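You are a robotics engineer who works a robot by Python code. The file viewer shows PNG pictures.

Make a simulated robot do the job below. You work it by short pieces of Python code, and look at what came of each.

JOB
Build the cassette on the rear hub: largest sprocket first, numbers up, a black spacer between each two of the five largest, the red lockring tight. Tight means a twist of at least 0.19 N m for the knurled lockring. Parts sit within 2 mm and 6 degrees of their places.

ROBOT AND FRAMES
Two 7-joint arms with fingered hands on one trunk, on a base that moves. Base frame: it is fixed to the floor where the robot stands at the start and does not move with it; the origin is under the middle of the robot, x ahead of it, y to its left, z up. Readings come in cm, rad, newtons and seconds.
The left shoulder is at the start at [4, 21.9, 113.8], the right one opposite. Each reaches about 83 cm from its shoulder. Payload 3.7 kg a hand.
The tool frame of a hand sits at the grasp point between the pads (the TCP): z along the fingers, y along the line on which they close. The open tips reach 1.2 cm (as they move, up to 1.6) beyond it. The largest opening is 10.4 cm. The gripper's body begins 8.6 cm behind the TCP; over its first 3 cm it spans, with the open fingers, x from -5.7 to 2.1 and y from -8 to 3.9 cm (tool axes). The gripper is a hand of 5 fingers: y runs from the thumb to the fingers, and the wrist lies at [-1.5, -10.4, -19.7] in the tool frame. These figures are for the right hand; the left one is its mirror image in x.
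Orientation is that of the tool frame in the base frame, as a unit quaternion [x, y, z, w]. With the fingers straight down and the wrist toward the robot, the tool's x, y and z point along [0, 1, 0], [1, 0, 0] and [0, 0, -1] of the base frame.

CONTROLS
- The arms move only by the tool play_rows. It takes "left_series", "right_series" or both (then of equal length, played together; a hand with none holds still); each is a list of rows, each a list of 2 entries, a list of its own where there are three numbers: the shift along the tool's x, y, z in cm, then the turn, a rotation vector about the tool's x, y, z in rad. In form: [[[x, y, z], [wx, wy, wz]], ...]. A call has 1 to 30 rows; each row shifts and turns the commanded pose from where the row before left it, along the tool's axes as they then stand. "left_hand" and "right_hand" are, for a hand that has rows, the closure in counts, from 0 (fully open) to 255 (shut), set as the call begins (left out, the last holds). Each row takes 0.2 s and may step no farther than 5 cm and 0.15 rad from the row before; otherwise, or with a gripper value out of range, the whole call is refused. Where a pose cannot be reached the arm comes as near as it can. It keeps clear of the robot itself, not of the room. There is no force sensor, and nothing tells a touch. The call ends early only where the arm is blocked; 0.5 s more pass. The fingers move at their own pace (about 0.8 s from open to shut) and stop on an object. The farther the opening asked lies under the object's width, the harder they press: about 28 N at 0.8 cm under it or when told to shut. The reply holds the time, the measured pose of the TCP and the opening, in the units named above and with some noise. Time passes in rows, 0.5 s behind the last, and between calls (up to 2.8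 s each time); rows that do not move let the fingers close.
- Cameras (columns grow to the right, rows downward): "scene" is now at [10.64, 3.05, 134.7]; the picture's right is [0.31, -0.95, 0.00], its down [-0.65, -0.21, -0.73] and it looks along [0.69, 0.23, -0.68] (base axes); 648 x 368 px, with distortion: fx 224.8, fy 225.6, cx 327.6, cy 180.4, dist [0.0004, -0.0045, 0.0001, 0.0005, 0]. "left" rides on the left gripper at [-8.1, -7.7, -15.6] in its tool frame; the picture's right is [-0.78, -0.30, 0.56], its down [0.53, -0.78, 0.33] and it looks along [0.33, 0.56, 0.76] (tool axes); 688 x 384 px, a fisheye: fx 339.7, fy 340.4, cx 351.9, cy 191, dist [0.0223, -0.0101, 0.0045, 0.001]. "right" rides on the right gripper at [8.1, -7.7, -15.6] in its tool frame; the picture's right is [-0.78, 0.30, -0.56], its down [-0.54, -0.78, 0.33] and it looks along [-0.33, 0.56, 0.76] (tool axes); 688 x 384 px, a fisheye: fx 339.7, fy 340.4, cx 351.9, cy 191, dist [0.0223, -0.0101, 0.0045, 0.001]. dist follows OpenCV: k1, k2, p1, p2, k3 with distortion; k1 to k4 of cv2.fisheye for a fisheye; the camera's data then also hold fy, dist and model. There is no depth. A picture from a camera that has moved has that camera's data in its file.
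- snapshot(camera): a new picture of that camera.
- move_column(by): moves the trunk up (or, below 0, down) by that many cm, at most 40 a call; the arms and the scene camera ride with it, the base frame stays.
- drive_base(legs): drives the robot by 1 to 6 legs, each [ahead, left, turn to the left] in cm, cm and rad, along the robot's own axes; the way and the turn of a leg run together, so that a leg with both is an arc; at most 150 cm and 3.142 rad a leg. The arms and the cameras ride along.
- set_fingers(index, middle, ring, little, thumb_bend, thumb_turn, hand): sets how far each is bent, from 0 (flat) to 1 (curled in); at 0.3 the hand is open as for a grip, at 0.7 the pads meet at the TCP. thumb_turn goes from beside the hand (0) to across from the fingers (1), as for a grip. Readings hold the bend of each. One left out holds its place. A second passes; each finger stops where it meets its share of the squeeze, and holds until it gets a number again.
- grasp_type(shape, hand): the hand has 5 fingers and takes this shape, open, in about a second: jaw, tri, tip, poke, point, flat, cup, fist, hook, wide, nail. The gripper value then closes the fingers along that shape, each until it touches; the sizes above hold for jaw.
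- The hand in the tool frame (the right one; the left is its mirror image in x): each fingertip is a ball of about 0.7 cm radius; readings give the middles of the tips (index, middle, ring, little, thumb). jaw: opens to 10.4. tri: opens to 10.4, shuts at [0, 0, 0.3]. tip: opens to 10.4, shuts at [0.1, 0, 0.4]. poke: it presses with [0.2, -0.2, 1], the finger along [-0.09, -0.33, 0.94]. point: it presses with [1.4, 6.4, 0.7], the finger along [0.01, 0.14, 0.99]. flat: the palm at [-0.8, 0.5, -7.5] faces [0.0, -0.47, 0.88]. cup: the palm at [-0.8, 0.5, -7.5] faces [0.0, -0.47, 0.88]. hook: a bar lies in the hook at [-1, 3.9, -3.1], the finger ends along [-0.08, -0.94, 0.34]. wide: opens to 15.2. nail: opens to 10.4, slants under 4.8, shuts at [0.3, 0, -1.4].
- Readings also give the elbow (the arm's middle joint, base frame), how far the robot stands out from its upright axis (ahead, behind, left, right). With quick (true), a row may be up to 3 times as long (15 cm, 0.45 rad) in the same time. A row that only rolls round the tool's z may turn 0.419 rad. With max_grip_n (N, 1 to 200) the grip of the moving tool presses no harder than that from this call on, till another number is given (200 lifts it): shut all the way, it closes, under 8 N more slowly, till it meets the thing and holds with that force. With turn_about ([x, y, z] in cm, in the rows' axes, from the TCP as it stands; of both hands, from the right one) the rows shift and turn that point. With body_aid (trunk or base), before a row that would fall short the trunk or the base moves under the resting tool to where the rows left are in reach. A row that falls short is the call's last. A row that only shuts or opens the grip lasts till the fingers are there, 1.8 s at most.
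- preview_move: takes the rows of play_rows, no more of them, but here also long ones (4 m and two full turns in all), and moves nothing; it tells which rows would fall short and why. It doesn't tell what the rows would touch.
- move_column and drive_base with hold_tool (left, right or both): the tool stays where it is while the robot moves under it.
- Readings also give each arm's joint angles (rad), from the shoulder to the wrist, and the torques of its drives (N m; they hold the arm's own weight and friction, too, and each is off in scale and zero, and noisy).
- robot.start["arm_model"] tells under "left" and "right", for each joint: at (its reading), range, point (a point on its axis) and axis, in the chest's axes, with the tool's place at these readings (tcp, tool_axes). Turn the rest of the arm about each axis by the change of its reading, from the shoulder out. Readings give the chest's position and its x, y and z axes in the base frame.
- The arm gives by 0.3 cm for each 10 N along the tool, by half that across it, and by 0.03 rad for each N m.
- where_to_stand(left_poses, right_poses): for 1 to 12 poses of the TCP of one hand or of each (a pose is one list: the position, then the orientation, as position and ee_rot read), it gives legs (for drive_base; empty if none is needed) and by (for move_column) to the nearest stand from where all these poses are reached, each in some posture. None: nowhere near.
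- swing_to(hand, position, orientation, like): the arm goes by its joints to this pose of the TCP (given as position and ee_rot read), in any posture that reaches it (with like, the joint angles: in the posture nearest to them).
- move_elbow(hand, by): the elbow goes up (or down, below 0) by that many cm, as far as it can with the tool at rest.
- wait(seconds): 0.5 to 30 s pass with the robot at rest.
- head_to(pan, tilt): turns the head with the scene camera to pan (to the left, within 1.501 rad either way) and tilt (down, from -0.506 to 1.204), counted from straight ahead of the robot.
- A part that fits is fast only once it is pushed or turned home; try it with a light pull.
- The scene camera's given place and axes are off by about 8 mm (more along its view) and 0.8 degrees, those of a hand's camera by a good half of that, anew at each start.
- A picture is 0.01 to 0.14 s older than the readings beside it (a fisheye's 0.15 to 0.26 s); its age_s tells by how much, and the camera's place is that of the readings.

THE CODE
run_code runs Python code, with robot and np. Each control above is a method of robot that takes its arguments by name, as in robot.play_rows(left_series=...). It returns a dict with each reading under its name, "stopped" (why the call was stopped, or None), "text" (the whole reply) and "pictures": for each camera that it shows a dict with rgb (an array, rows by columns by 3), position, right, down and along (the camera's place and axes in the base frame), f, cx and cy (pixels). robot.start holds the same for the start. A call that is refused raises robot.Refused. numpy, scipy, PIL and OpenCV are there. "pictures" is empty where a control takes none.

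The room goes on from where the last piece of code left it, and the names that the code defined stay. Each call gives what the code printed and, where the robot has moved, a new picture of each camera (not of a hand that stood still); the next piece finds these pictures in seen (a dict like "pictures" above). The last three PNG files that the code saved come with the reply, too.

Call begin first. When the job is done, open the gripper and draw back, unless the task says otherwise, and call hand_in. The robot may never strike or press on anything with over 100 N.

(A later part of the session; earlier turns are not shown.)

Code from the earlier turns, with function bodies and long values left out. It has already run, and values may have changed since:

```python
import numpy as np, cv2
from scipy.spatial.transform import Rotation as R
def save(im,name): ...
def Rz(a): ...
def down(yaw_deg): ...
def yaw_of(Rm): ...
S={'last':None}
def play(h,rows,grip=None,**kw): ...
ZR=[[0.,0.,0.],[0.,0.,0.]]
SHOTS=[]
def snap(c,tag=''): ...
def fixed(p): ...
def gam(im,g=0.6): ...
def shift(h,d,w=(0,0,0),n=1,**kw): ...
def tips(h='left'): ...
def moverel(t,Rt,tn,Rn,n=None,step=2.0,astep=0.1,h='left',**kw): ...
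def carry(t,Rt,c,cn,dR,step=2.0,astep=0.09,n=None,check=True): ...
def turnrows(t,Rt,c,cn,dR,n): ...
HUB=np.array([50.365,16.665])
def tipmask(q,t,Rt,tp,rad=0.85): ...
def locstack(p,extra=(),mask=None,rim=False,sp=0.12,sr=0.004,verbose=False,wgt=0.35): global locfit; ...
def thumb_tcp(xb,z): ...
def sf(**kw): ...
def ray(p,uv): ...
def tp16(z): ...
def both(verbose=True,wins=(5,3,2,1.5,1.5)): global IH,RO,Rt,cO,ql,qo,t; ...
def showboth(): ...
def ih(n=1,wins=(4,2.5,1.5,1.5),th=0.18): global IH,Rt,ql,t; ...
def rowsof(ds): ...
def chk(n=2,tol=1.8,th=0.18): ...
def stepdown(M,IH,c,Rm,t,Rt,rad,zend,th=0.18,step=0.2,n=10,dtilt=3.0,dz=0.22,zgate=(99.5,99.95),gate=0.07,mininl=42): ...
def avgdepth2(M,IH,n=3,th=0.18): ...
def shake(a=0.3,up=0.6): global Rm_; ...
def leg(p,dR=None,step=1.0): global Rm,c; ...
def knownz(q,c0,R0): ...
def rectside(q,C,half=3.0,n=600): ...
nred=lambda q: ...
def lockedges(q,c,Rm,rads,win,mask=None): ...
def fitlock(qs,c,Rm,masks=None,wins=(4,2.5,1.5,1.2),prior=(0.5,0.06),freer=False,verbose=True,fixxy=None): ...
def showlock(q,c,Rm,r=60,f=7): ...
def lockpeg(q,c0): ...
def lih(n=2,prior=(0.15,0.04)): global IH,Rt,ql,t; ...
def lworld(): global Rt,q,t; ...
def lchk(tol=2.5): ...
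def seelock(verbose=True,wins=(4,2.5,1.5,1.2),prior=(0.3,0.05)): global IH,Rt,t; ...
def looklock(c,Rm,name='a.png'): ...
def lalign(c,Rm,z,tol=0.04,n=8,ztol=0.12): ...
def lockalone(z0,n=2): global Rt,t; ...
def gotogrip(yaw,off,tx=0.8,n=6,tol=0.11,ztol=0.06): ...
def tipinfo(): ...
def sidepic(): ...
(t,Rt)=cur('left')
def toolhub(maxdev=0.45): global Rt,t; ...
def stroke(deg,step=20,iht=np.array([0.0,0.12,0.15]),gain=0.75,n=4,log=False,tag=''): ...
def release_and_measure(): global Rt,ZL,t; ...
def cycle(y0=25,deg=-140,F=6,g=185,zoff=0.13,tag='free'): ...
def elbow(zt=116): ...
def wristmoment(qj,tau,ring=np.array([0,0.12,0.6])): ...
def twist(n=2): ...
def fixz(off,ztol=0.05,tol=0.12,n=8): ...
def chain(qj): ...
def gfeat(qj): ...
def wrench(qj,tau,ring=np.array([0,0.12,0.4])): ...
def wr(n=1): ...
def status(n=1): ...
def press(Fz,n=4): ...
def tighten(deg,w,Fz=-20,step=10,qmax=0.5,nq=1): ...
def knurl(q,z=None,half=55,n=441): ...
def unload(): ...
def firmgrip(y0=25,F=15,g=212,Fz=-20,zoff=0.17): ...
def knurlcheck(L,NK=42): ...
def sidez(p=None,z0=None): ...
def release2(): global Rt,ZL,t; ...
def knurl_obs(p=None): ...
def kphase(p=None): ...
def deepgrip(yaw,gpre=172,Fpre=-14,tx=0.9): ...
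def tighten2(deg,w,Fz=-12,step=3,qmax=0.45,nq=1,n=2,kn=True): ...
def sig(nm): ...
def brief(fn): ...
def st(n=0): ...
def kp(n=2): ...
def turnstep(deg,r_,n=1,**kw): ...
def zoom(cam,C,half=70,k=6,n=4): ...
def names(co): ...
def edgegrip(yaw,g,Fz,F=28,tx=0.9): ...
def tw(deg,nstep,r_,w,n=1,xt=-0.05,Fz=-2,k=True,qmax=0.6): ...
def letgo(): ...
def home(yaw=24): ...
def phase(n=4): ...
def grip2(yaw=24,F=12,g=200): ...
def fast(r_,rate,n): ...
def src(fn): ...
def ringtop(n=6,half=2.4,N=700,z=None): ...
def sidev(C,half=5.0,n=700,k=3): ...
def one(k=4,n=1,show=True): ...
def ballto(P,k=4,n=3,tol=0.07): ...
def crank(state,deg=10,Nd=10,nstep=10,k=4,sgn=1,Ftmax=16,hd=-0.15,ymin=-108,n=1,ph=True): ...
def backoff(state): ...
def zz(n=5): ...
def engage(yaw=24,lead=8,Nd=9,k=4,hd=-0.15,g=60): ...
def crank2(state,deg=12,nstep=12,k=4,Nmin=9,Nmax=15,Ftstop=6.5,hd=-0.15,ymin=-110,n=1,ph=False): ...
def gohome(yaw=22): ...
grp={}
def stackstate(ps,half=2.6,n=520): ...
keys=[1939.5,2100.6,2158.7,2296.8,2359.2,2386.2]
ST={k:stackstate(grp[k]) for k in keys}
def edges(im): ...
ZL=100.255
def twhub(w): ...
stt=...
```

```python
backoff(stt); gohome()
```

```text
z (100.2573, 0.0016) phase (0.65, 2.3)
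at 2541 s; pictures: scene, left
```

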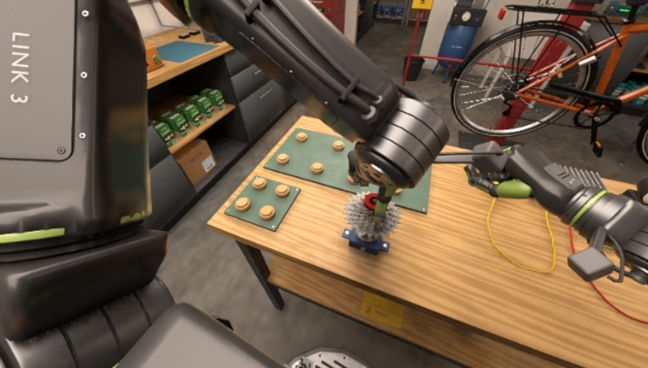

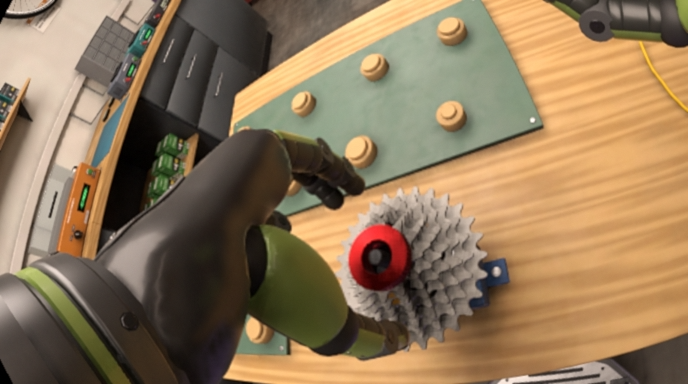

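```python
rows=[];seen_=set()
for p in SHOTS:
    r=p.get('read')
    if r and 2170<r['clock']<2540 and r['clock'] not in seen_ and 'left_joint torques' in r:
        seen_.add(r['clock']); T=np.array(r['left_fingertips'][4]); Rm=R.from_quat(r['left_ee_rot']).as_matrix()
        w=wrench(r['left_joint angles'],r['left_joint torques'],ring=T)
        Bw=np.array(r['left_position'])+Rm@T; u=(Bw[:2]-HUB); rr=np.linalg.norm(u); u/=rr
        Ft=w[:2]@[u[1],-u[0]]
        if np.linalg.norm(w[:2])>2 and rr>1.9: rows.append(np.r_[Rm.T@w[:3],yaw_of(Rm),Ft,-w[5],r['clock']])
rows=np.array(rows); print(len(rows))
y_=rows[:,5]+rows[:,4]*0.005
for name,A_ in (('Fx,Fy,Fz,1',np.c_[rows[:,:3],np.ones(len(rows))]),('Fx,Fy',rows[:,:2])):
    co=np.linalg.lstsq(A_,y_,rcond=None)[0]; print(name,co.round(4),'res sd',(y_-A_@co).std().round(3),'raw mean/sd',y_.mean().round(3),y_.std().round(3))
print('Fx range',rows[:,0].min().round(1),rows[:,0].max().round(1))
# twist about the ring in the 20 N attempt and in the three-finger strokes of this context
seen_=set()
for p in SHOTS:
    r=p.get('read')
    if r and 1908<r['clock']<1935 and r['clock'] not in seen_:
        seen_.add(r['clock']); Rm=R.from_quat(r['left_ee_rot']).as_matrix(); w=wrench(r['left_joint angles'],r['left_joint torques'])
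        print(r['clock'],'yaw %.0f'%yaw_of(Rm),'w',r['left_width'],'Ftool',(Rm.T@w[:3]).round(1),'tw %.2f'%-w[5],np.array(r['left_fingertips'])[[0,1,4],:2].ravel())
```

```text
93
Fx,Fy,Fz,1 [-0.005  0.001 -0.005 -0.025] res sd 0.037 raw mean/sd -0.028 0.04
Fx,Fy [-0.006 -0.003] res sd 0.038 raw mean/sd -0.028 0.04
Fx range -5.2 3.7
1909.0 yaw 5 w 3.35 Ftool [-2.2 -0.4 14. ] tw -0.07 [-0.96  2.33  0.91  2.18  0.24 -2.39]
1914.2 yaw 5 w 2.75 Ftool [-6.8 -1.2  8.7] tw 0.02 [-0.95  2.15  0.9   1.72  0.41 -2.07]
1919.0 yaw 5 w 2.86 Ftool [-7.2 -0.   9. ] tw -0.14 [-0.85  2.09  1.04  1.73  0.44 -1.97]
1923.9 yaw 5 w 2.69 Ftool [-8.7 -0.8  8.5] tw -0.16 [-0.85  2.09  0.87  1.68  0.65 -1.88]
1931.9 yaw 2 w 2.73 Ftool [-11.   -2.2   5.1] tw 0.16 [-0.74  2.05  0.9   1.37  0.52 -1.74]
1934.0 yaw 3 w 1.35 Ftool [-22.1  -3.7  21. ] tw -0.03 [-0.9   1.85  0.96  1.04  0.69 -0.16]
at 2541 s; pictures: none, as the robot has not moved
```

```python
def twh(v):
    P=t+Rt@np.array([0,0.12,0.4]); d=(P[:2]-HUB)/100; v=np.atleast_2d(v)
    return -(v[:,5]+d[0]*v[:,1]-d[1]*v[:,0])
def multi(ks=(0,1),n=1,show=True):
    r_=toolhub(); v=wr(n); w=v.mean(0); T=tips()[list(ks)]; B=t+T@Rt.T; d=B[:,:2]-HUB; Ft=Rt.T@w[:3]; q=twh(v)
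    if show: print('yaw %.0f'%yaw_of(Rt),'ring',r_[:2].round(2),'r',np.linalg.norm(d,axis=1).round(2),'h',(B[:,2]-ZL).round(2),'Ftool',Ft.round(1),'tw',q.round(2),'tips',T[:,:2].round(2).ravel())
    return dict(r_=r_,w=w,B=B,T=T,F=Ft,q=q.mean(),rr=np.linalg.norm(d,axis=1),h=B[:,2]-ZL)
def tmove(d,rot=0,about=None,n=1,**kw):
    ax=Rt.T@np.array([0,0,-1.0])
    if about is not None: kw['turn_about']=list(map(float,about))
    return play('left',[[list(map(float,np.array(d)/n)),list(map(float,ax*np.radians(rot)/n))]]*n,**kw)
play('left',[ZR]*4,30,max_grip_n=200); toolhub(); T=tips()[:2].mean(0); print(tips())
Rg=down(-15); tp=np.r_[HUB,ZL+1.2]+Rg@[0,2.95,0]-Rg@T
moverel(t,Rt,tp,Rg,step=0.8,astep=0.12); m=multi()
for i in range(3):
    e=np.r_[HUB,ZL-0.25]+Rt@[0,2.95,0]-m['B'].mean(0)
    if np.linalg.norm(e)<0.1: break
    shift('left',e*0.9,n=2); m=multi(n=0)
for i in range(8):
    tmove([np.clip(0.4*(m['r_'][0]-m['T'][:,0].mean()),-0.1,0.1),-0.35 if i<2 else -0.25,np.clip(0.4*(m['h'].mean()+0.25),-0.06,0.06)]); m=multi(n=0)
    if -m['F'][1]>17 or m['rr'].min()<2.1: break
```

```text
[[-0.91  5.28  0.43]
 [ 0.85  5.31  0.41]
 [ 2.51 -0.68 -5.54]
 [ 3.6  -0.8  -6.19]
 [-0.03 -5.39  0.24]]
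yaw -15 ring [-0.08  2.19] r [3.19 3.25] h [1.24 1.26] Ftool [ 0.1 -0.1  0.3] tw [ 0.08 -0.06] tips [-0.91  5.28  0.85  5.31]
yaw -15 ring [0.02 2.49] r [2.94 2.94] h [-0.07 -0.05] Ftool [ 0.3  0.  -0.1] tw [0.03] tips [-0.91  5.28  0.85  5.31]
yaw -15 ring [-0.06  2.36] r [3.04 3.09] h [-0.21 -0.19] Ftool [-0.3  1.4  1.7] tw [0.05] tips [-0.91  5.28  0.85  5.31]
yaw -15 ring [-0.04  2.57] r [2.84 2.88] h [-0.19 -0.17] Ftool [ 0.3 -1.  -0.8] tw [-0.01] tips [-0.91  5.28  0.85  5.31]
yaw -15 ring [-0.05  2.93] r [2.62 2.62] h [-0.18 -0.15] Ftool [ 0.3 -1.1  1.6] tw [0.04] tips [-0.88  5.42  0.82  5.4 ]
yaw -15 ring [-0.05  3.17] r [2.44 2.52] h [-0.14 -0.11] Ftool [ 1.1 -2.8  2. ] tw [0.03] tips [-1.03  5.4   0.9   5.5 ]
yaw -15 ring [-0.03  3.45] r [2.29 2.25] h [-0.23 -0.17] Ftool [ 0.3 -3.3  2.6] tw [0.01] tips [-1.06  5.5   0.9   5.5 ]
yaw -15 ring [-0.04  3.6 ] r [2.25 2.18] h [-0.37 -0.43] Ftool [ 0.9 -6.1  0.6] tw [0.09] tips [-1.02  5.63  0.9   5.57]
yaw -15 ring [-0.04  3.76] r [2.13 2.24] h [-0.31 -0.45] Ftool [ 1.1 -8.9 -2.6] tw [0.08] tips [-1.03  5.65  1.01  5.74]
yaw -15 ring [-0.08  3.87] r [2.17 2.21] h [-0.22 -0.36] Ftool [  0.8 -10.4  -2.9] tw [0.08] tips [-1.12  5.78  0.98  5.81]
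yaw -15 ring [-0.04  4.05] r [2.21 2.07] h [-0.22 -0.29] Ftool [  0.  -12.2  -3.8] tw [0.02] tips [-1.11  5.99  0.97  5.86]
at 2560 s; pictures: scene, left
```

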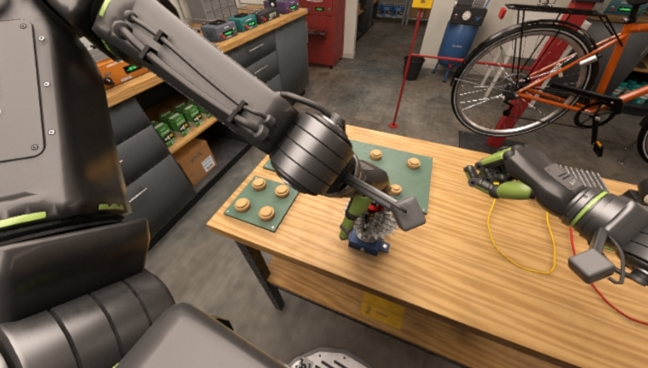

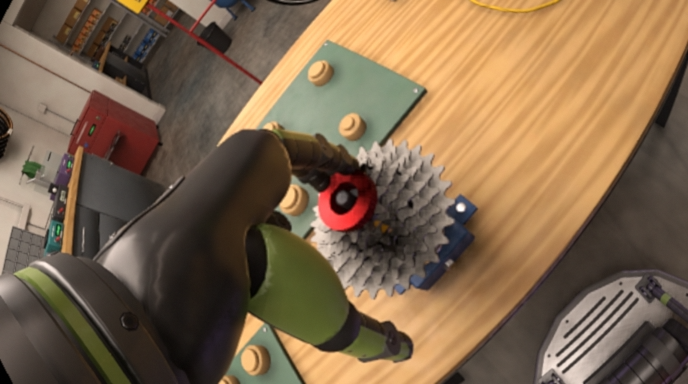

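```python
def fturn(m,deg,nstep,Fd,hd=-0.25,n=1,rows=1,qmax=0.5):
    for i in range(nstep):
        d=[0,np.clip((-Fd-m['F'][1])*0.04,-0.15,0.15),np.clip(0.4*(m['h'].mean()-hd),-0.06,0.06)]
        r=tmove(d,deg,about=[m['r_'][0],m['r_'][1],0.3],n=rows); m=multi(n=n)
        if r['stopped'] or m['rr'].min()<1.9 or m['q']>qmax or np.linalg.norm(m['F'])>40 or abs(m['r_'][0])>0.7: print('stop'); break
    return m
m=fturn(m,4,8,12)
```

```text
yaw -19 ring [-0.1   4.08] r [2.16 2.1 ] h [-0.23 -0.32] Ftool [ -1.5 -12.1  -4.1] tw [0.07 0.09] tips [-1.11  5.99  1.06  5.84]
yaw -23 ring [-0.19  4.13] r [1.55 2.07] h [-0.39 -0.33] Ftool [ -2.4 -10.4   1.1] tw [ 0.12 -0.03] tips [-0.97  5.47  0.99  5.83]
stop
at 2567 s; pictures: scene, left
```

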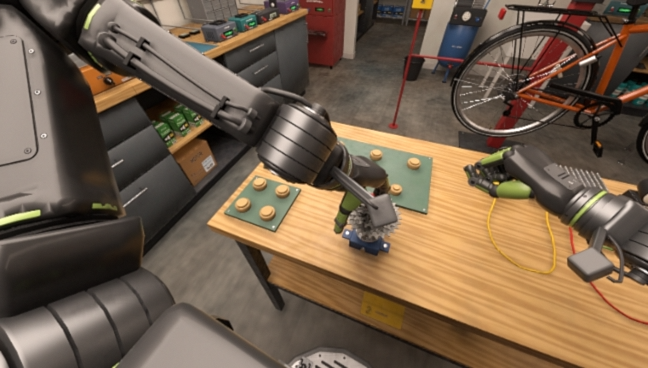

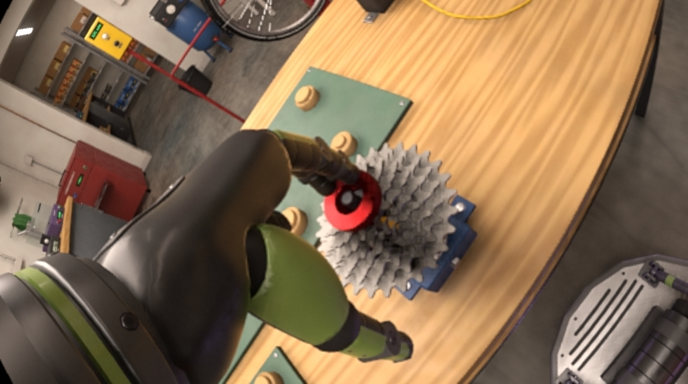

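```python
za=zoom('right',[50.365,16.665,100.3],60,6); zb=zoom('left',[50.365,16.665,100.3],60,6)
save(np.hstack([np.array(za),np.array(zb)]),'a.png')
for i in range(5):
    tmove([0,0.35,0]); m=multi(n=0)
    if m['rr'].min()>2.8: break
```

```text
yaw -23 ring [-0.11  3.88] r [1.5  1.97] h [0.23 0.28] Ftool [ -3.5 -10.6   7. ] tw [0.04] tips [-0.87  5.18  0.96  5.54]
yaw -23 ring [-0.18  3.51] r [1.67 1.99] h [0.17 0.28] Ftool [-3.6 -9.4  9.5] tw [-0.02] tips [-0.94  5.    0.88  5.2 ]
yaw -23 ring [-0.16  3.28] r [1.8  2.11] h [0.18 0.33] Ftool [-2.4 -5.3 10.2] tw [0.09] tips [-0.76  4.98  0.84  5.15]
yaw -23 ring [-0.18  2.98] r [2.57 2.  ] h [0.2  0.25] Ftool [-3.5 -3.8  7.8] tw [-0.09] tips [-0.65  5.51  0.73  4.77]
yaw -23 ring [0.02 2.72] r [2.72 2.55] h [-0.05 -0.09] Ftool [-0.7 -0.8  2.7] tw [0.03] tips [-0.75  5.33  0.79  5.16]
at 2571 s; pictures: scene, left, a.png
```

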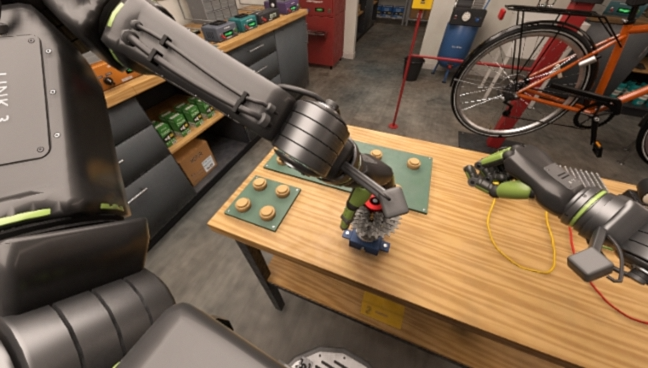

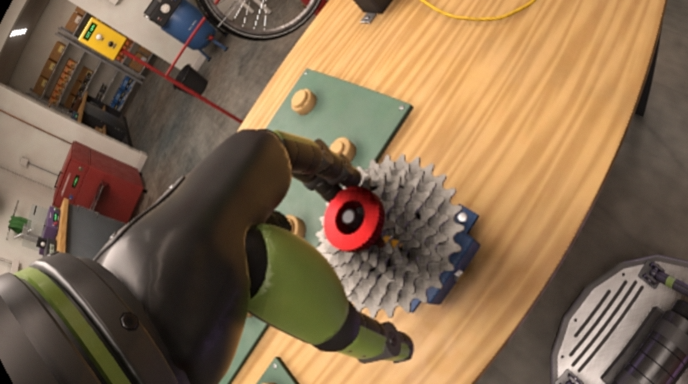

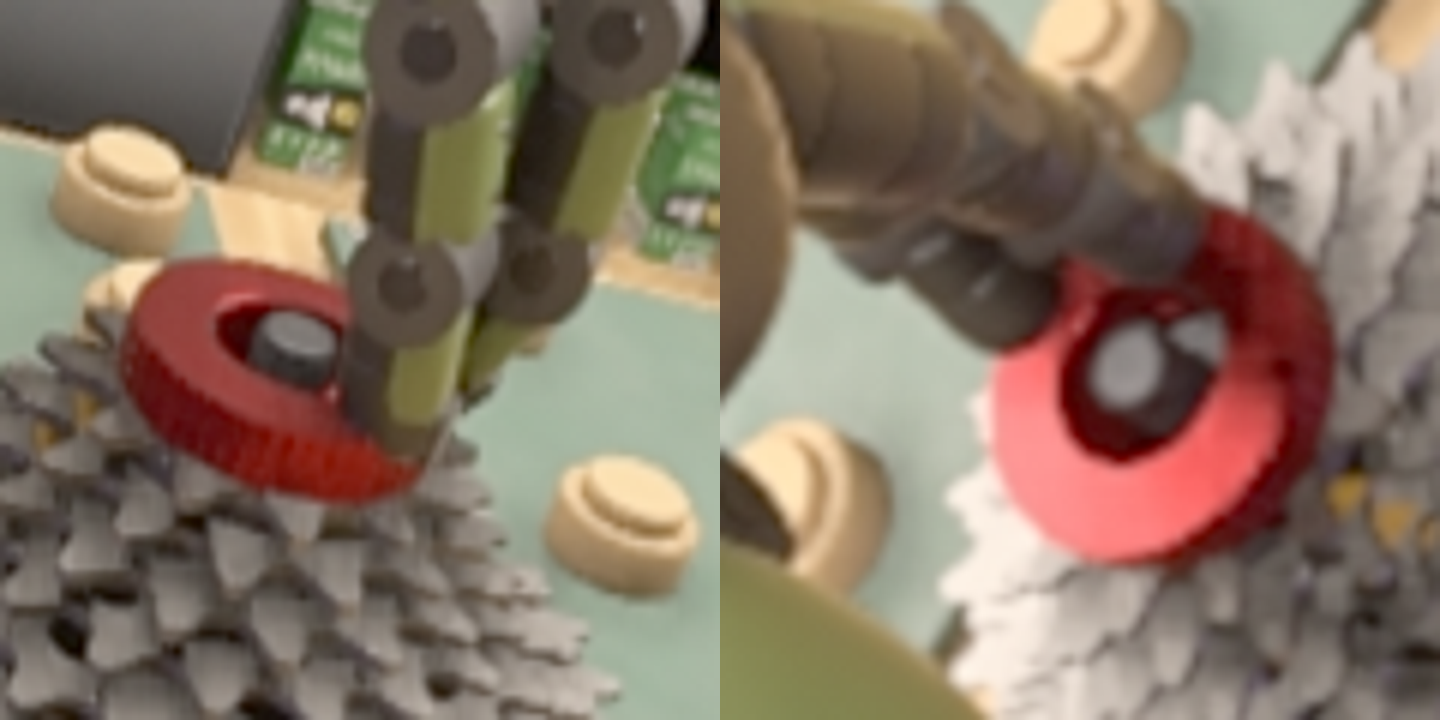

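```python
tmove([0,0.3,-0.4],n=2); tmove([0,0,-1.2],n=2); play('left',[ZR]*3,60); gohome(); lockalone(100.26)
save(sidev(np.r_[HUB,99.9],3.0,k=4),'a.png')
```

```text
z (100.2438, 0.0011) phase (0.2, 1.9)
ring off [ 0.007 -0.008] z 100.237 tilt [0.1 0.8] [(84, 97), (84, 108)]
ring off [-0.001 -0.011] z 100.243 tilt [0.1 0.8] [(85, 100), (87, 105)]
at 2575 s; pictures: scene, left, a.png
```

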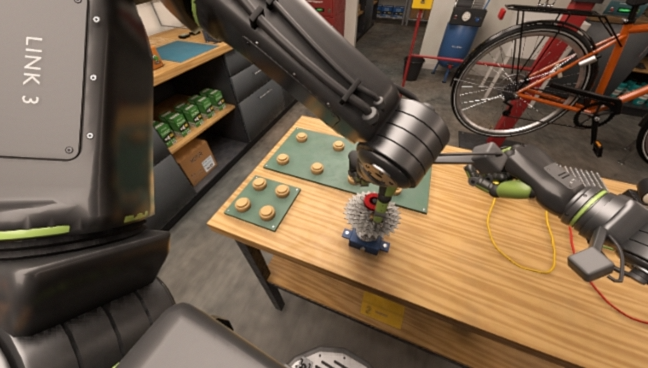

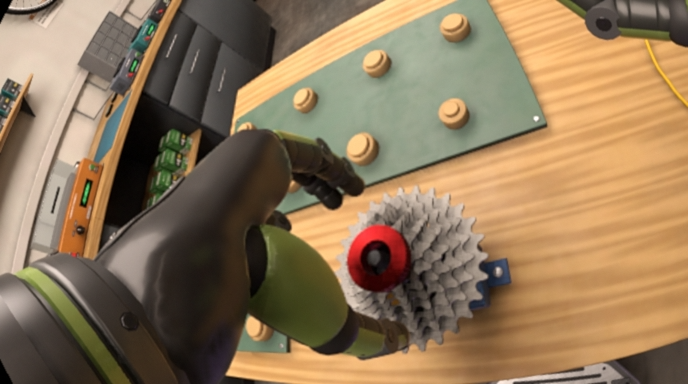

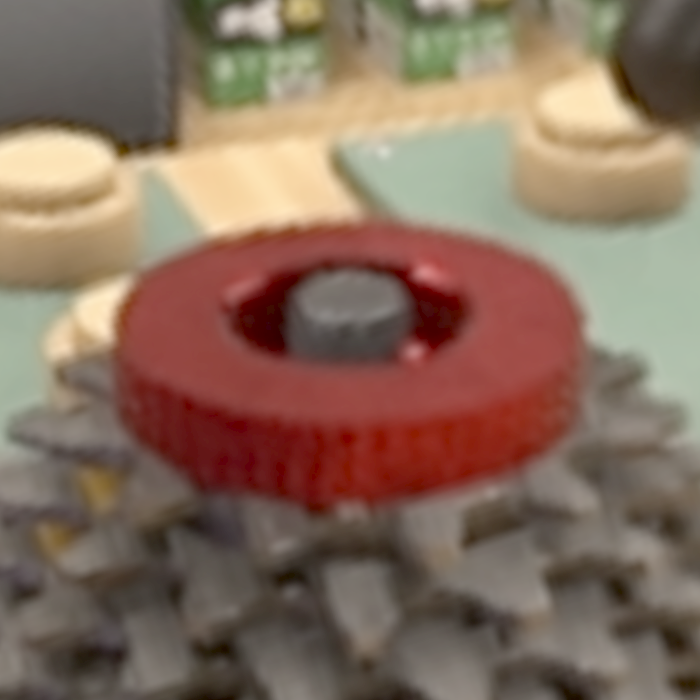

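```python
ZL=100.25
from scipy.ndimage import gaussian_filter1d as gf
def strip(n=2):
    acc=[]
    for i in range(n):
        pr=snap('right'); c0=np.r_[HUB,ZL]; qo=locstack(pr,[(c0,2.2),(c0-[0,0,0.8],2.2)],mask=tipmask(fixed(pr),t,Rt,tips()))
        acc.append(rectside(qo,np.r_[HUB,99.9],2.6,520)[0])
    return np.mean(acc,axis=0)
def kym(L_,name='a.png'):
    out=[]
    for im in L_:
        xs=np.arange(520); X_=np.clip((xs+.5-260)/202,-0.99,0.99); y0=260-0.35*92+79*np.sqrt(1-X_**2)
        ys=y0[None,:]+np.arange(8,64,2)[:,None]
        from scipy.ndimage import map_coordinates as mc
        s=mc(im[...,0],[ys,np.broadcast_to(xs,ys.shape)],order=1); hp=(s-gf(s,14,axis=1))/(gf(s,14,axis=1)+20)
        out.append(np.clip(128+hp*900,0,255)); out.append(np.zeros((1,520)))
    save(np.kron(np.vstack(out),np.ones((2,2))).astype(np.uint8),name)
def fengage(yaw,Fd,hd=-0.25,g=30):
    play('left',[ZR]*3,g,max_grip_n=200); toolhub(); T=tips()[:2].mean(0)
    Rg=down(yaw); tp=np.r_[HUB,ZL+1.2]+Rg@[0,2.95,0]-Rg@T
    moverel(t,Rt,tp,Rg,step=0.8,astep=0.12); m=multi(n=0,show=False)
    for i in range(3):
        e=np.r_[HUB,ZL+hd]+Rt@[0,2.9,0]-m['B'].mean(0)
        if np.linalg.norm(e)<0.1: break
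        shift('left',e*0.9,n=2); m=multi(n=0,show=False)
    K0=strip()
    for i in range(9):
        tmove([np.clip(0.4*(m['r_'][0]-m['T'][:,0].mean()),-0.1,0.1),-0.35 if i<2 else -0.22,np.clip(0.4*(m['h'].mean()-hd),-0.06,0.06)]); m=multi(n=0,show=False)
        if -m['F'][1]>Fd-0.8: break
    return multi(),K0
m,K0=fengage(10,7); KL=[K0,strip()]
for i in range(14):
    m=fturn(m,2,1,7,n=0); KL.append(strip())
    if m['rr'].min()<1.95 or m['h'].max()>0.1: break
kym(KL)
```

```text
yaw 10 ring [0.11 3.62] r [2.24 2.25] h [-0.33 -0.37] Ftool [ 3.5 -6.3 -3.4] tw [0.04 0.03] tips [-0.91  5.62  0.92  5.73]
yaw 8 ring [0.23 3.65] r [2.19 2.2 ] h [-0.18 -0.3 ] Ftool [ 3.7 -6.3 -3.3] tw [0.03] tips [-0.93  5.5   0.92  5.73]
yaw 6 ring [0.11 3.65] r [2.33 2.22] h [0.07 0.05] Ftool [ 2.  -6.2  3.3] tw [-0.08] tips [-1.11  5.63  0.92  5.71]
yaw 4 ring [0.16 3.67] r [2.22 2.17] h [0.07 0.12] Ftool [ 1.2 -5.4  3.7] tw [-0.07] tips [-1.12  5.49  0.92  5.71]
at 2598 s; pictures: scene, left, a.png
```

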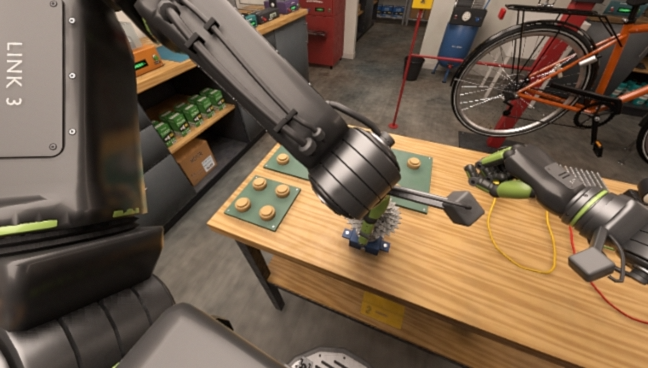

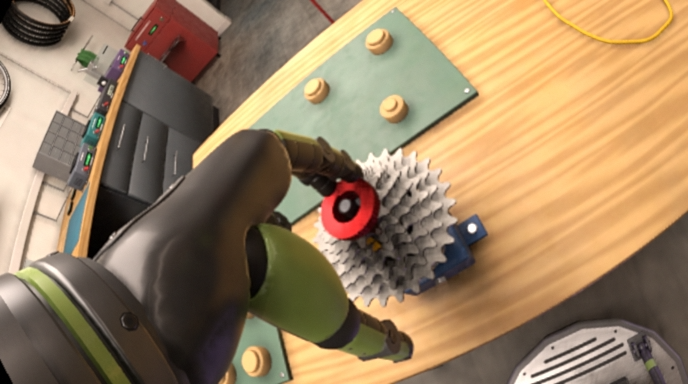

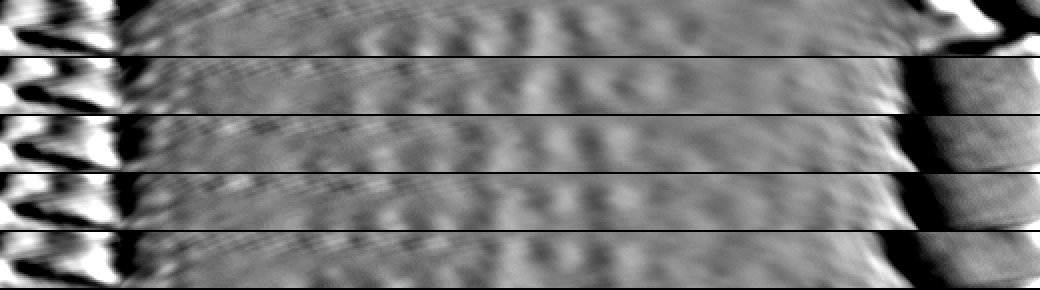

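```python
i1=sidev(np.r_[HUB,100.3],3.5)
tmove([0,0.5,0],n=2); m=multi(n=0); tmove([0,0.35,0],n=1); m=multi(n=0)
i2=sidev(np.r_[HUB,100.3],3.5)
save(np.hstack([i1,i2]),'a.png')
```

```text
yaw 4 ring [0.12 3.32] r [2.43 2.3 ] h [0.04 0.11] Ftool [ 1.3 -3.5  3.2] tw [-0.09] tips [-1.12  5.41  0.93  5.48]
yaw 4 ring [0.02 3.02] r [2.67 2.62] h [-0.04 -0.16] Ftool [-0.5 -2.   1.9] tw [-0.1] tips [-0.9   5.53  0.92  5.48]
at 2607 s; pictures: scene, left, a.png
```

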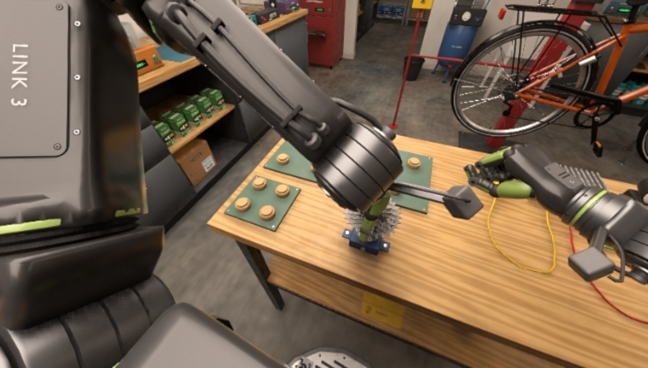

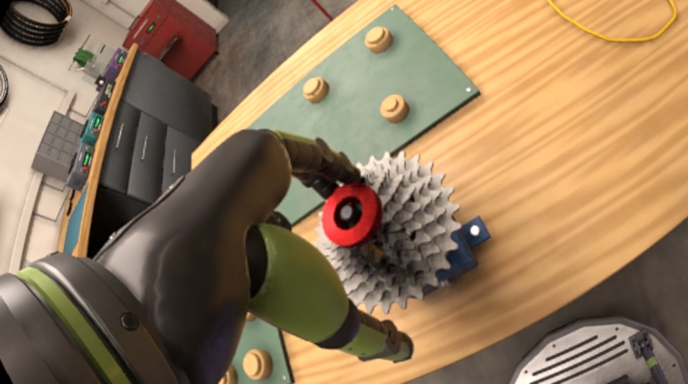

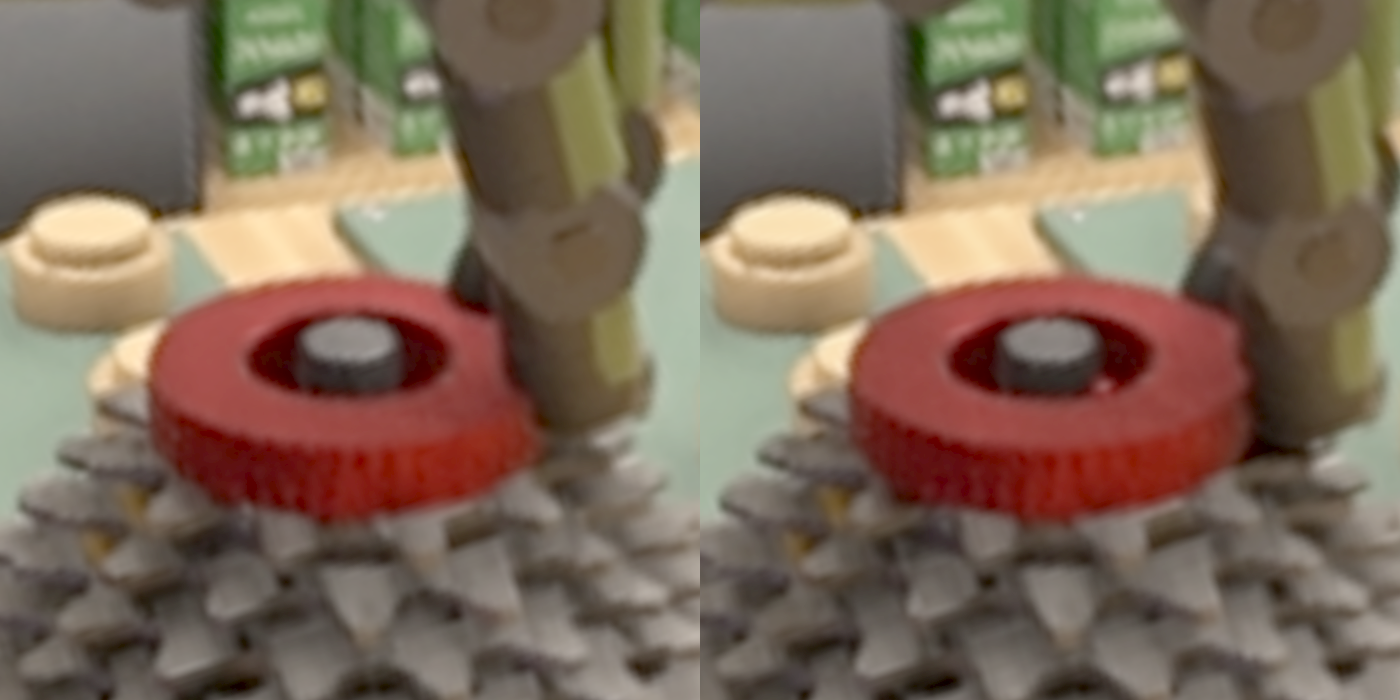

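```python
tmove([0,0.3,-0.5],n=2); tmove([0,0,-0.9],n=2); toolhub()
Rg=down(10)@R.from_rotvec([np.radians(-12),0,0]).as_matrix(); print('tool z',Rg[:,2].round(2),'tool y',Rg[:,1].round(2))
yh=down(10)@[0,1,0]; T=tips()[:2].mean(0)
tp=np.r_[HUB,ZL+1.3]+yh*1.7-Rg@T
print('thumb z',(tp+Rg@tips()[4]).round(1))
moverel(t,Rt,tp,Rg,step=0.6,astep=0.1); m=multi(n=0)
for i in range(2):
    e=np.r_[HUB,ZL+1.0]+yh*1.7-m['B'].mean(0)
    if np.linalg.norm(e)<0.08: break
    shift('left',e*0.9,n=1); m=multi(n=0)
for i in range(7):
    e=np.r_[HUB,0]+yh*1.7-m['B'].mean(0); shift('left',np.r_[np.clip(e[:2]*0.4,-0.06,0.06),-0.16]); m=multi(n=0); print('      Fworld',m['w'][:3].round(1))
    if m['h'].min()<0.28 or m['w'][2]<-14: break
save(sidev(np.r_[HUB,100.6],3.5),'a.png')
```

```text
tool z [ 0.2   0.04 -0.98] tool y [0.96 0.17 0.21]
thumb z [41.7 15.2 99.4]
yaw 10 ring [0.17 3.21] r [2.1  1.91] h [1.59 1.61] Ftool [ 0.1 -0.2  0.1] tw [0.02] tips [-1.    5.24  0.91  5.27]
!! left hand out of reach, approached as far as the arm can: row 1 (row 1: joint 4 at its end (1 is at the shoulder); short by 0.6 cm and 0.0 rad)
yaw 10 ring [0.13 3.21] r [2.07 1.92] h [1.63 1.65] Ftool [ 0.1  0.  -0.1] tw [0.02] tips [-1.    5.24  0.91  5.27]
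yaw 10 ring [0.13 3.18] r [2.19 2.06] h [1.04 1.07] Ftool [ 0.3 -0.3 -0.1] tw [0.02] tips [-1.    5.24  0.91  5.27]
yaw 10 ring [0.13 3.2 ] r [2.22 2.08] h [0.85 0.87] Ftool [ 0.1 -0.8 -0.9] tw [-0.04] tips [-1.    5.24  0.91  5.27]
      Fworld [-1.  -0.   0.7]
!! left hand out of reach, approached as far as the arm can: row 1 (row 1: joint 4 at its end (1 is at the shoulder); short by 0.3 cm and 0.0 rad)
yaw 10 ring [0.11 3.2 ] r [2.21 2.09] h [0.84 0.87] Ftool [-0.  -0.2 -0.2] tw [-0.01] tips [-1.    5.24  0.91  5.27]
      Fworld [-0.3 -0.1  0.1]
yaw 10 ring [0.05 3.28] r [2.15 2.09] h [0.61 0.63] Ftool [ 0.1 -0.4 -0.2] tw [-0.04] tips [-1.    5.24  0.91  5.27]
      Fworld [-0.4  0.   0.1]
yaw 10 ring [0.07 3.32] r [2.13 2.04] h [0.58 0.61] Ftool [-0.4 -0.9  0.6] tw [-0.08] tips [-1.    5.24  0.91  5.27]
      Fworld [-0.7 -0.6 -0.7]
yaw 10 ring [0.05 3.31] r [2.14 2.07] h [0.55 0.58] Ftool [-0.4 -0.5  3.8] tw [0.] tips [-1.    5.24  0.91  5.27]
      Fworld [ 0.4 -0.3 -3.9]
!! left hand out of reach, approached as far as the arm can: row 1 (row 1: joint 4 at its end (1 is at the shoulder); short by 0.4 cm and 0.0 rad)
yaw 10 ring [0.09 3.33] r [2.15 2.05] h [0.48 0.51] Ftool [-0.9 -0.2  4. ] tw [-0.05] tips [-1.    5.24  0.91  5.27]
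      Fworld [ 0.7 -0.7 -4. ]
yaw 10 ring [0.04 3.26] r [2.33 2.21] h [0.51 0.49] Ftool [-0.4 -1.7  5. ] tw [-0.06] tips [-1.04  5.39  0.84  5.38]
      Fworld [-0.5 -0.5 -5.3]
at 2618 s; pictures: scene, left, a.png
```

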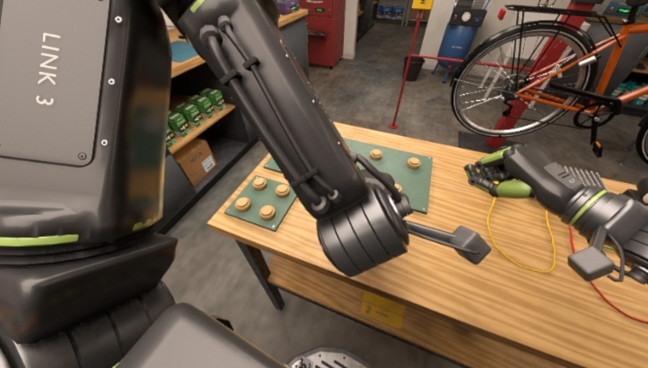

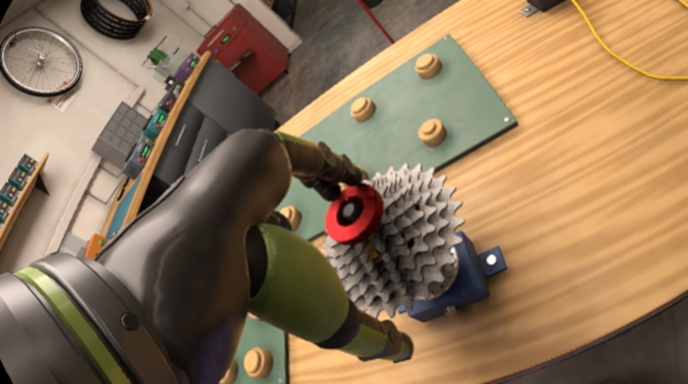

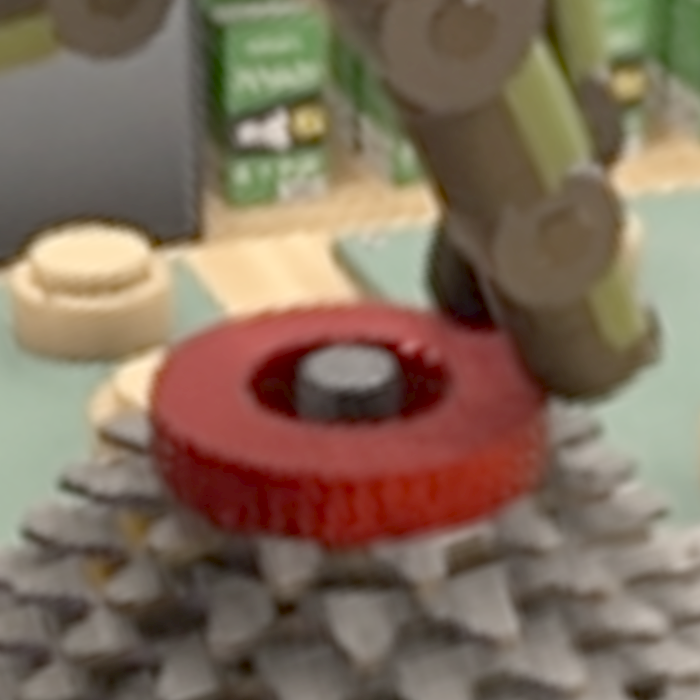

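```python
def pol(m):
    Bm=m['B'].mean(0); u=Bm[:2]-HUB; u/=np.linalg.norm(u); w=m['w']
    print('      az %.1f'%np.degrees(np.arctan2(u[1],u[0])),'in %.1f cw %.1f down %.1f'%(-w[:2]@u,w[:2]@[u[1],-u[0]],-w[2])); return u
def wturn(deg,d=(0,0,0),n=1):
    c=np.r_[HUB,ZL]; return carry(t,Rt,c,c+np.array(d),Rz(np.radians(-deg)),n=n,check=False)
KL=[strip()]
for i in range(12):
    u=pol(m); r=wturn(2,np.r_[-u*np.clip((m['rr'].mean()-2.1)*0.3,0,0.05),np.clip((-8-m['w'][2])*0.02,-0.06,0.05)]); m=multi(n=1); KL.append(strip())
    if m['h'].min()<0.15: break
pol(m); kym(KL)
```

```text
az 6.4 in 0.6 cw 0.4 down 5.3
yaw 10 ring [0.08 3.25] r [2.14 2.15] h [0.51 0.61] Ftool [-1.  -2.   5.1] tw [-0.01 -0.06] tips [-0.82  5.25  0.92  5.31]
      az 9.2 in 0.9 cw 1.0 down 5.4
yaw 9 ring [0.16 3.19] r [2.3  2.27] h [0.43 0.51] Ftool [-1.1 -3.3  5. ] tw [-0.02  0.  ] tips [-0.89  5.29  0.87  5.41]
      az 4.8 in 2.1 cw 1.2 down 5.6
yaw 9 ring [0.24 3.1 ] r [2.39 2.3 ] h [0.34 0.42] Ftool [-1.4 -4.3  2.7] tw [-0.03 -0.02] tips [-0.88  5.24  0.87  5.35]
      az 2.2 in 3.4 cw 1.8 down 3.5
yaw 8 ring [0.24 3.01] r [2.54 2.4 ] h [0.21 0.39] Ftool [-1.8 -3.5  4.5] tw [ 0.11 -0.03] tips [-0.94  5.26  0.87  5.35]
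      az 1.6 in 2.2 cw 2.1 down 5.1
yaw 8 ring [0.29 3.  ] r [2.47 2.4 ] h [0.32 0.36] Ftool [-2.3 -3.2  2.4] tw [0.05 0.01] tips [-0.9   5.19  0.87  5.35]
      az 0.2 in 2.3 cw 2.6 down 3.0
yaw 6 ring [0.47 2.93] r [2.79 2.45] h [0.16 0.27] Ftool [-1.9 -3.2  2.6] tw [0.02 0.02] tips [-0.87  5.36  0.87  5.35]
      az -4.3 in 2.2 cw 2.3 down 3.2
yaw 6 ring [0.57 2.84] r [2.92 2.48] h [0.13 0.27] Ftool [-1.6 -2.9  2. ] tw [ 0.11 -0.01] tips [-0.87  5.36  0.8   5.31]
      az -7.8 in 2.0 cw 2.1 down 2.6
at 2626 s; pictures: scene, left, a.png
```

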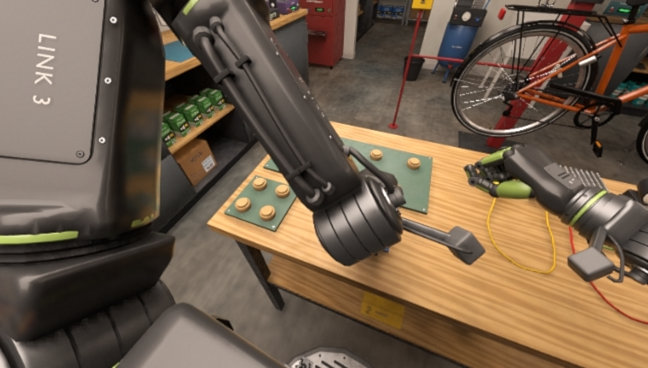

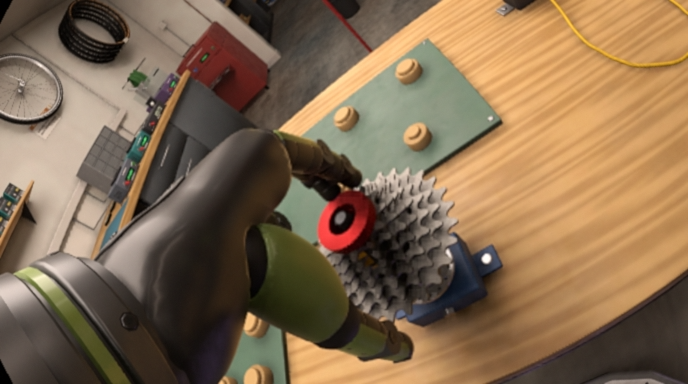

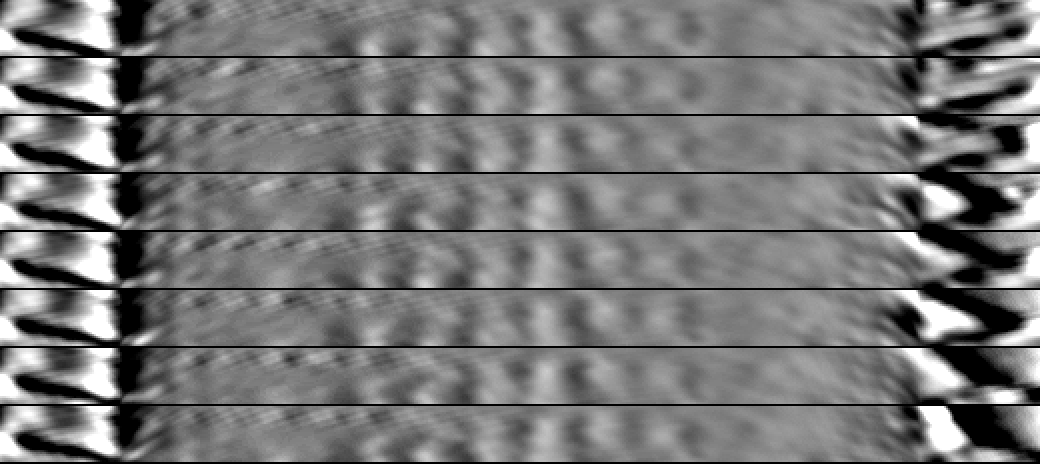

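```python
shift('left',[0.25,0,0.5],n=2); shift('left',[0,0,0.9],n=2); toolhub()
def topset(yaw,tilt=-12,ym=1.55,Fz=-10):
    toolhub(); Rg=down(yaw)@R.from_rotvec([np.radians(tilt),0,0]).as_matrix(); yh=down(yaw)@[0,1,0]; T=tips()[:2].mean(0)
    tp=np.r_[HUB,ZL+1.4]+yh*ym-Rg@T
    moverel(t,Rt,tp,Rg,step=0.6,astep=0.12); m=multi(n=0,show=False); print('j',np.round(S['last']['left_joint angles'],2))
    for i in range(3):
        e=np.r_[HUB,ZL+0.95]+yh*ym-m['B'].mean(0)
        if np.linalg.norm(e)<0.08: break
        shift('left',e*0.9,n=1); m=multi(n=0,show=False)
    for i in range(9):
        e=np.r_[HUB,0]+yh*ym-m['B'].mean(0); shift('left',np.r_[np.clip(e[:2]*0.4,-0.06,0.06),-0.18]); m=multi(n=0); pol(m)
        if m['h'].min()<0.2 or m['w'][2]<Fz: break
    return m
m=topset(-35,Fz=-14)
save(sidev(np.r_[HUB,100.6],3.5),'a.png')
```

```text
!! left hand out of reach, approached as far as the arm can: row 1 (row 1: joint 4 at its end (1 is at the shoulder); short by 0.4 cm and 0.052 rad)
j [ 2.47  0.34 -2.13  2.51  1.18 -1.25  2.23]
!! left hand out of reach, approached as far as the arm can: row 1 (row 1: joint 4 at its end (1 is at the shoulder); short by 1.3 cm and 0.0 rad)
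!! left hand out of reach, approached as far as the arm can: row 1 (row 1: joint 4 at its end (1 is at the shoulder); short by 1.4 cm and 0.0 rad)
!! left hand out of reach, approached as far as the arm can: row 1 (row 1: joint 4 at its end (1 is at the shoulder); short by 1.0 cm and 0.0 rad)
yaw 2 ring [1.03 2.84] r [3.01 2.27] h [1.25 1.27] Ftool [-0.5  0.1 -0.2] tw [-0.11] tips [-0.87  5.36  0.91  5.3 ]
      az -21.8 in -0.2 cw 0.4 down -0.2
yaw 2 ring [1.13 2.93] r [3.06 2.25] h [0.9  0.93] Ftool [ 0.  -0.3 -0. ] tw [-0.02] tips [-0.87  5.36  0.91  5.3 ]
      az -24.0 in 0.2 cw 0.1 down 0.0
yaw 2 ring [1.16 2.97] r [3.08 2.25] h [0.69 0.72] Ftool [ 0.2 -0.3 -0.2] tw [0.02] tips [-0.87  5.36  0.91  5.3 ]
      az -24.6 in 0.4 cw -0.1 down -0.1
yaw 2 ring [1.18 2.95] r [3.12 2.3 ] h [0.5  0.53] Ftool [ 0.7 -0.9 -1.4] tw [0.01] tips [-0.87  5.36  0.91  5.3 ]
      az -24.3 in 1.3 cw -0.0 down -1.2
!! left hand out of reach, approached as far as the arm can: row 1 (row 1: joint 4 at its end (1 is at the shoulder); short by 0.4 cm and 0.0 rad)
yaw 2 ring [1.13 3.01] r [3.05 2.24] h [0.5  0.53] Ftool [ 0.3 -0.2 -0.1] tw [0.03] tips [-0.87  5.36  0.91  5.3 ]
      az -24.1 in 0.3 cw -0.1 down -0.1
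yaw 2 ring [1.11 2.96] r [3.08 2.27] h [0.44 0.53] Ftool [ 0.5 -0.1  0.8] tw [0.02] tips [-0.87  5.36  0.87  5.27]
      az -23.6 in 0.2 cw -0.5 down 0.8
yaw 2 ring [1.13 2.99] r [3.09 2.31] h [0.29 0.33] Ftool [ 0.1 -1.5  1.5] tw [-0.05] tips [-0.87  5.36  0.91  5.31]
      az -23.2 in 1.2 cw 0.4 down 1.8
!! left hand out of reach, approached as far as the arm can: row 1 (row 1: joint 4 at its end (1 is at the shoulder); short by 0.4 cm and 0.0 rad)
yaw 2 ring [1.12 2.99] r [3.09 2.31] h [0.27 0.32] Ftool [ 0.1 -1.7  1.1] tw [-0.02] tips [-0.87  5.36  0.91  5.31]
      az -23.1 in 1.4 cw 0.5 down 1.4
yaw 2 ring [1.06 2.97] r [3.09 2.45] h [0.11 0.35] Ftool [ 0.5 -2.1  3.7] tw [-0.06] tips [-0.87  5.36  0.82  5.43]
      az -21.7 in 1.5 cw 0.0 down 4.0
at 2635 s; pictures: scene, left, a.png
```

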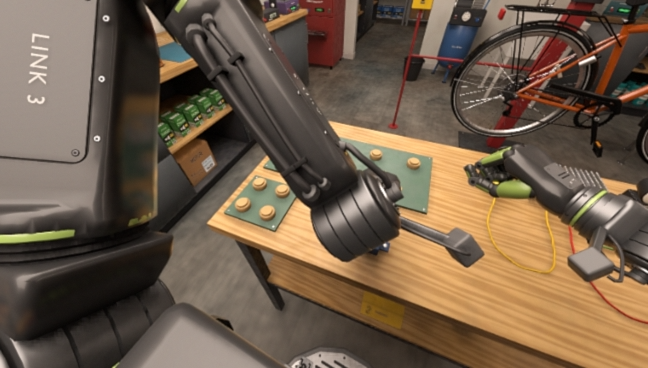

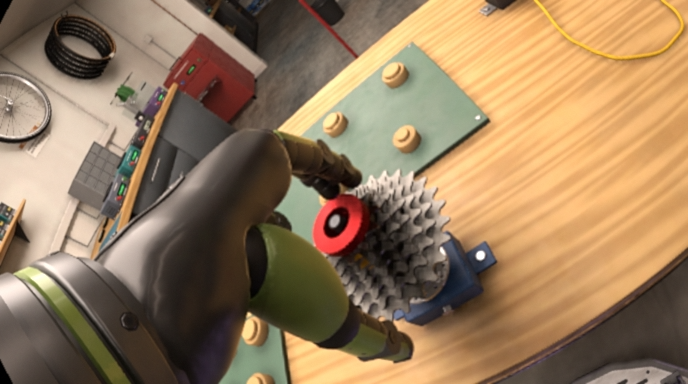

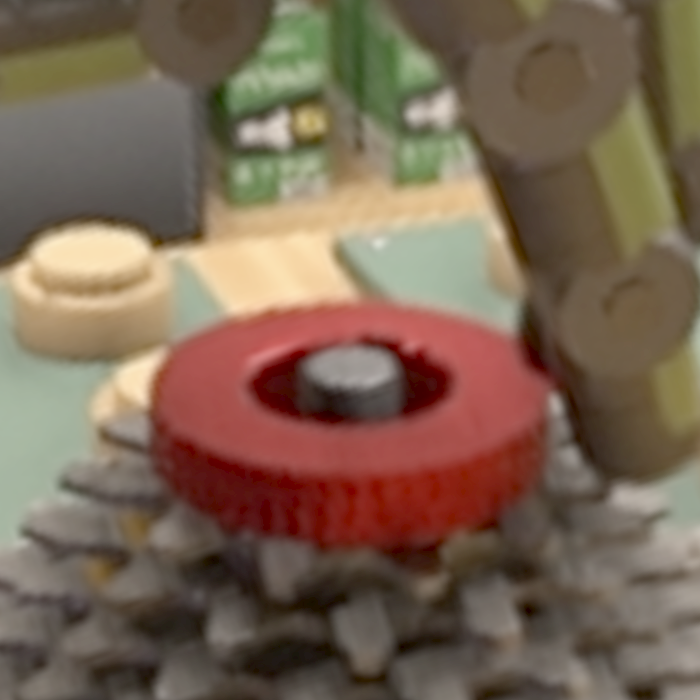

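```python
shift('left',[0.35,0,0.5],n=2); shift('left',[0.6,0,1.2],n=3); toolhub()
T=tips()[:2].mean(0); Bm=t+Rt@T; print('h',Bm[2]-ZL)
Rg=down(2); moverel(t,Rt,Bm+[0.5,0,0.3]-Rg@T,Rg,step=0.6,astep=0.1); toolhub()
Rg=down(-45); moverel(t,Rt,np.r_[HUB,ZL+1.9]+Rg@[0,1.6,0]-Rg@T,Rg,step=0.6,astep=0.1); toolhub(); print(yaw_of(Rt),np.round(S['last']['left_joint angles'],2))
Rg=down(-45)@R.from_rotvec([np.radians(-12),0,0]).as_matrix(); tp=np.r_[HUB,ZL+0.5]+down(-45)@[0,1.55,0]-Rg@T
print(robot.preview_move(left_series=turnrows(t,Rt,t,tp,Rg@Rt.T,4))['text'][:300])
```

```text
h 1.6087526920293413
-44.987875056970125 [ 2.39  0.92 -2.14  2.37  1.6  -0.79  0.66]
every row is in reach
left fingertips at the last pose, as now bent (base frame): [[50.9, 14.8, 100.7], [52.1, 16.2, 100.7], [48.3, 22.2, 105.4], [48.9, 23.2, 105.9], [44.1, 22.9, 98.6]]
at 2640 s; pictures: scene, left
```

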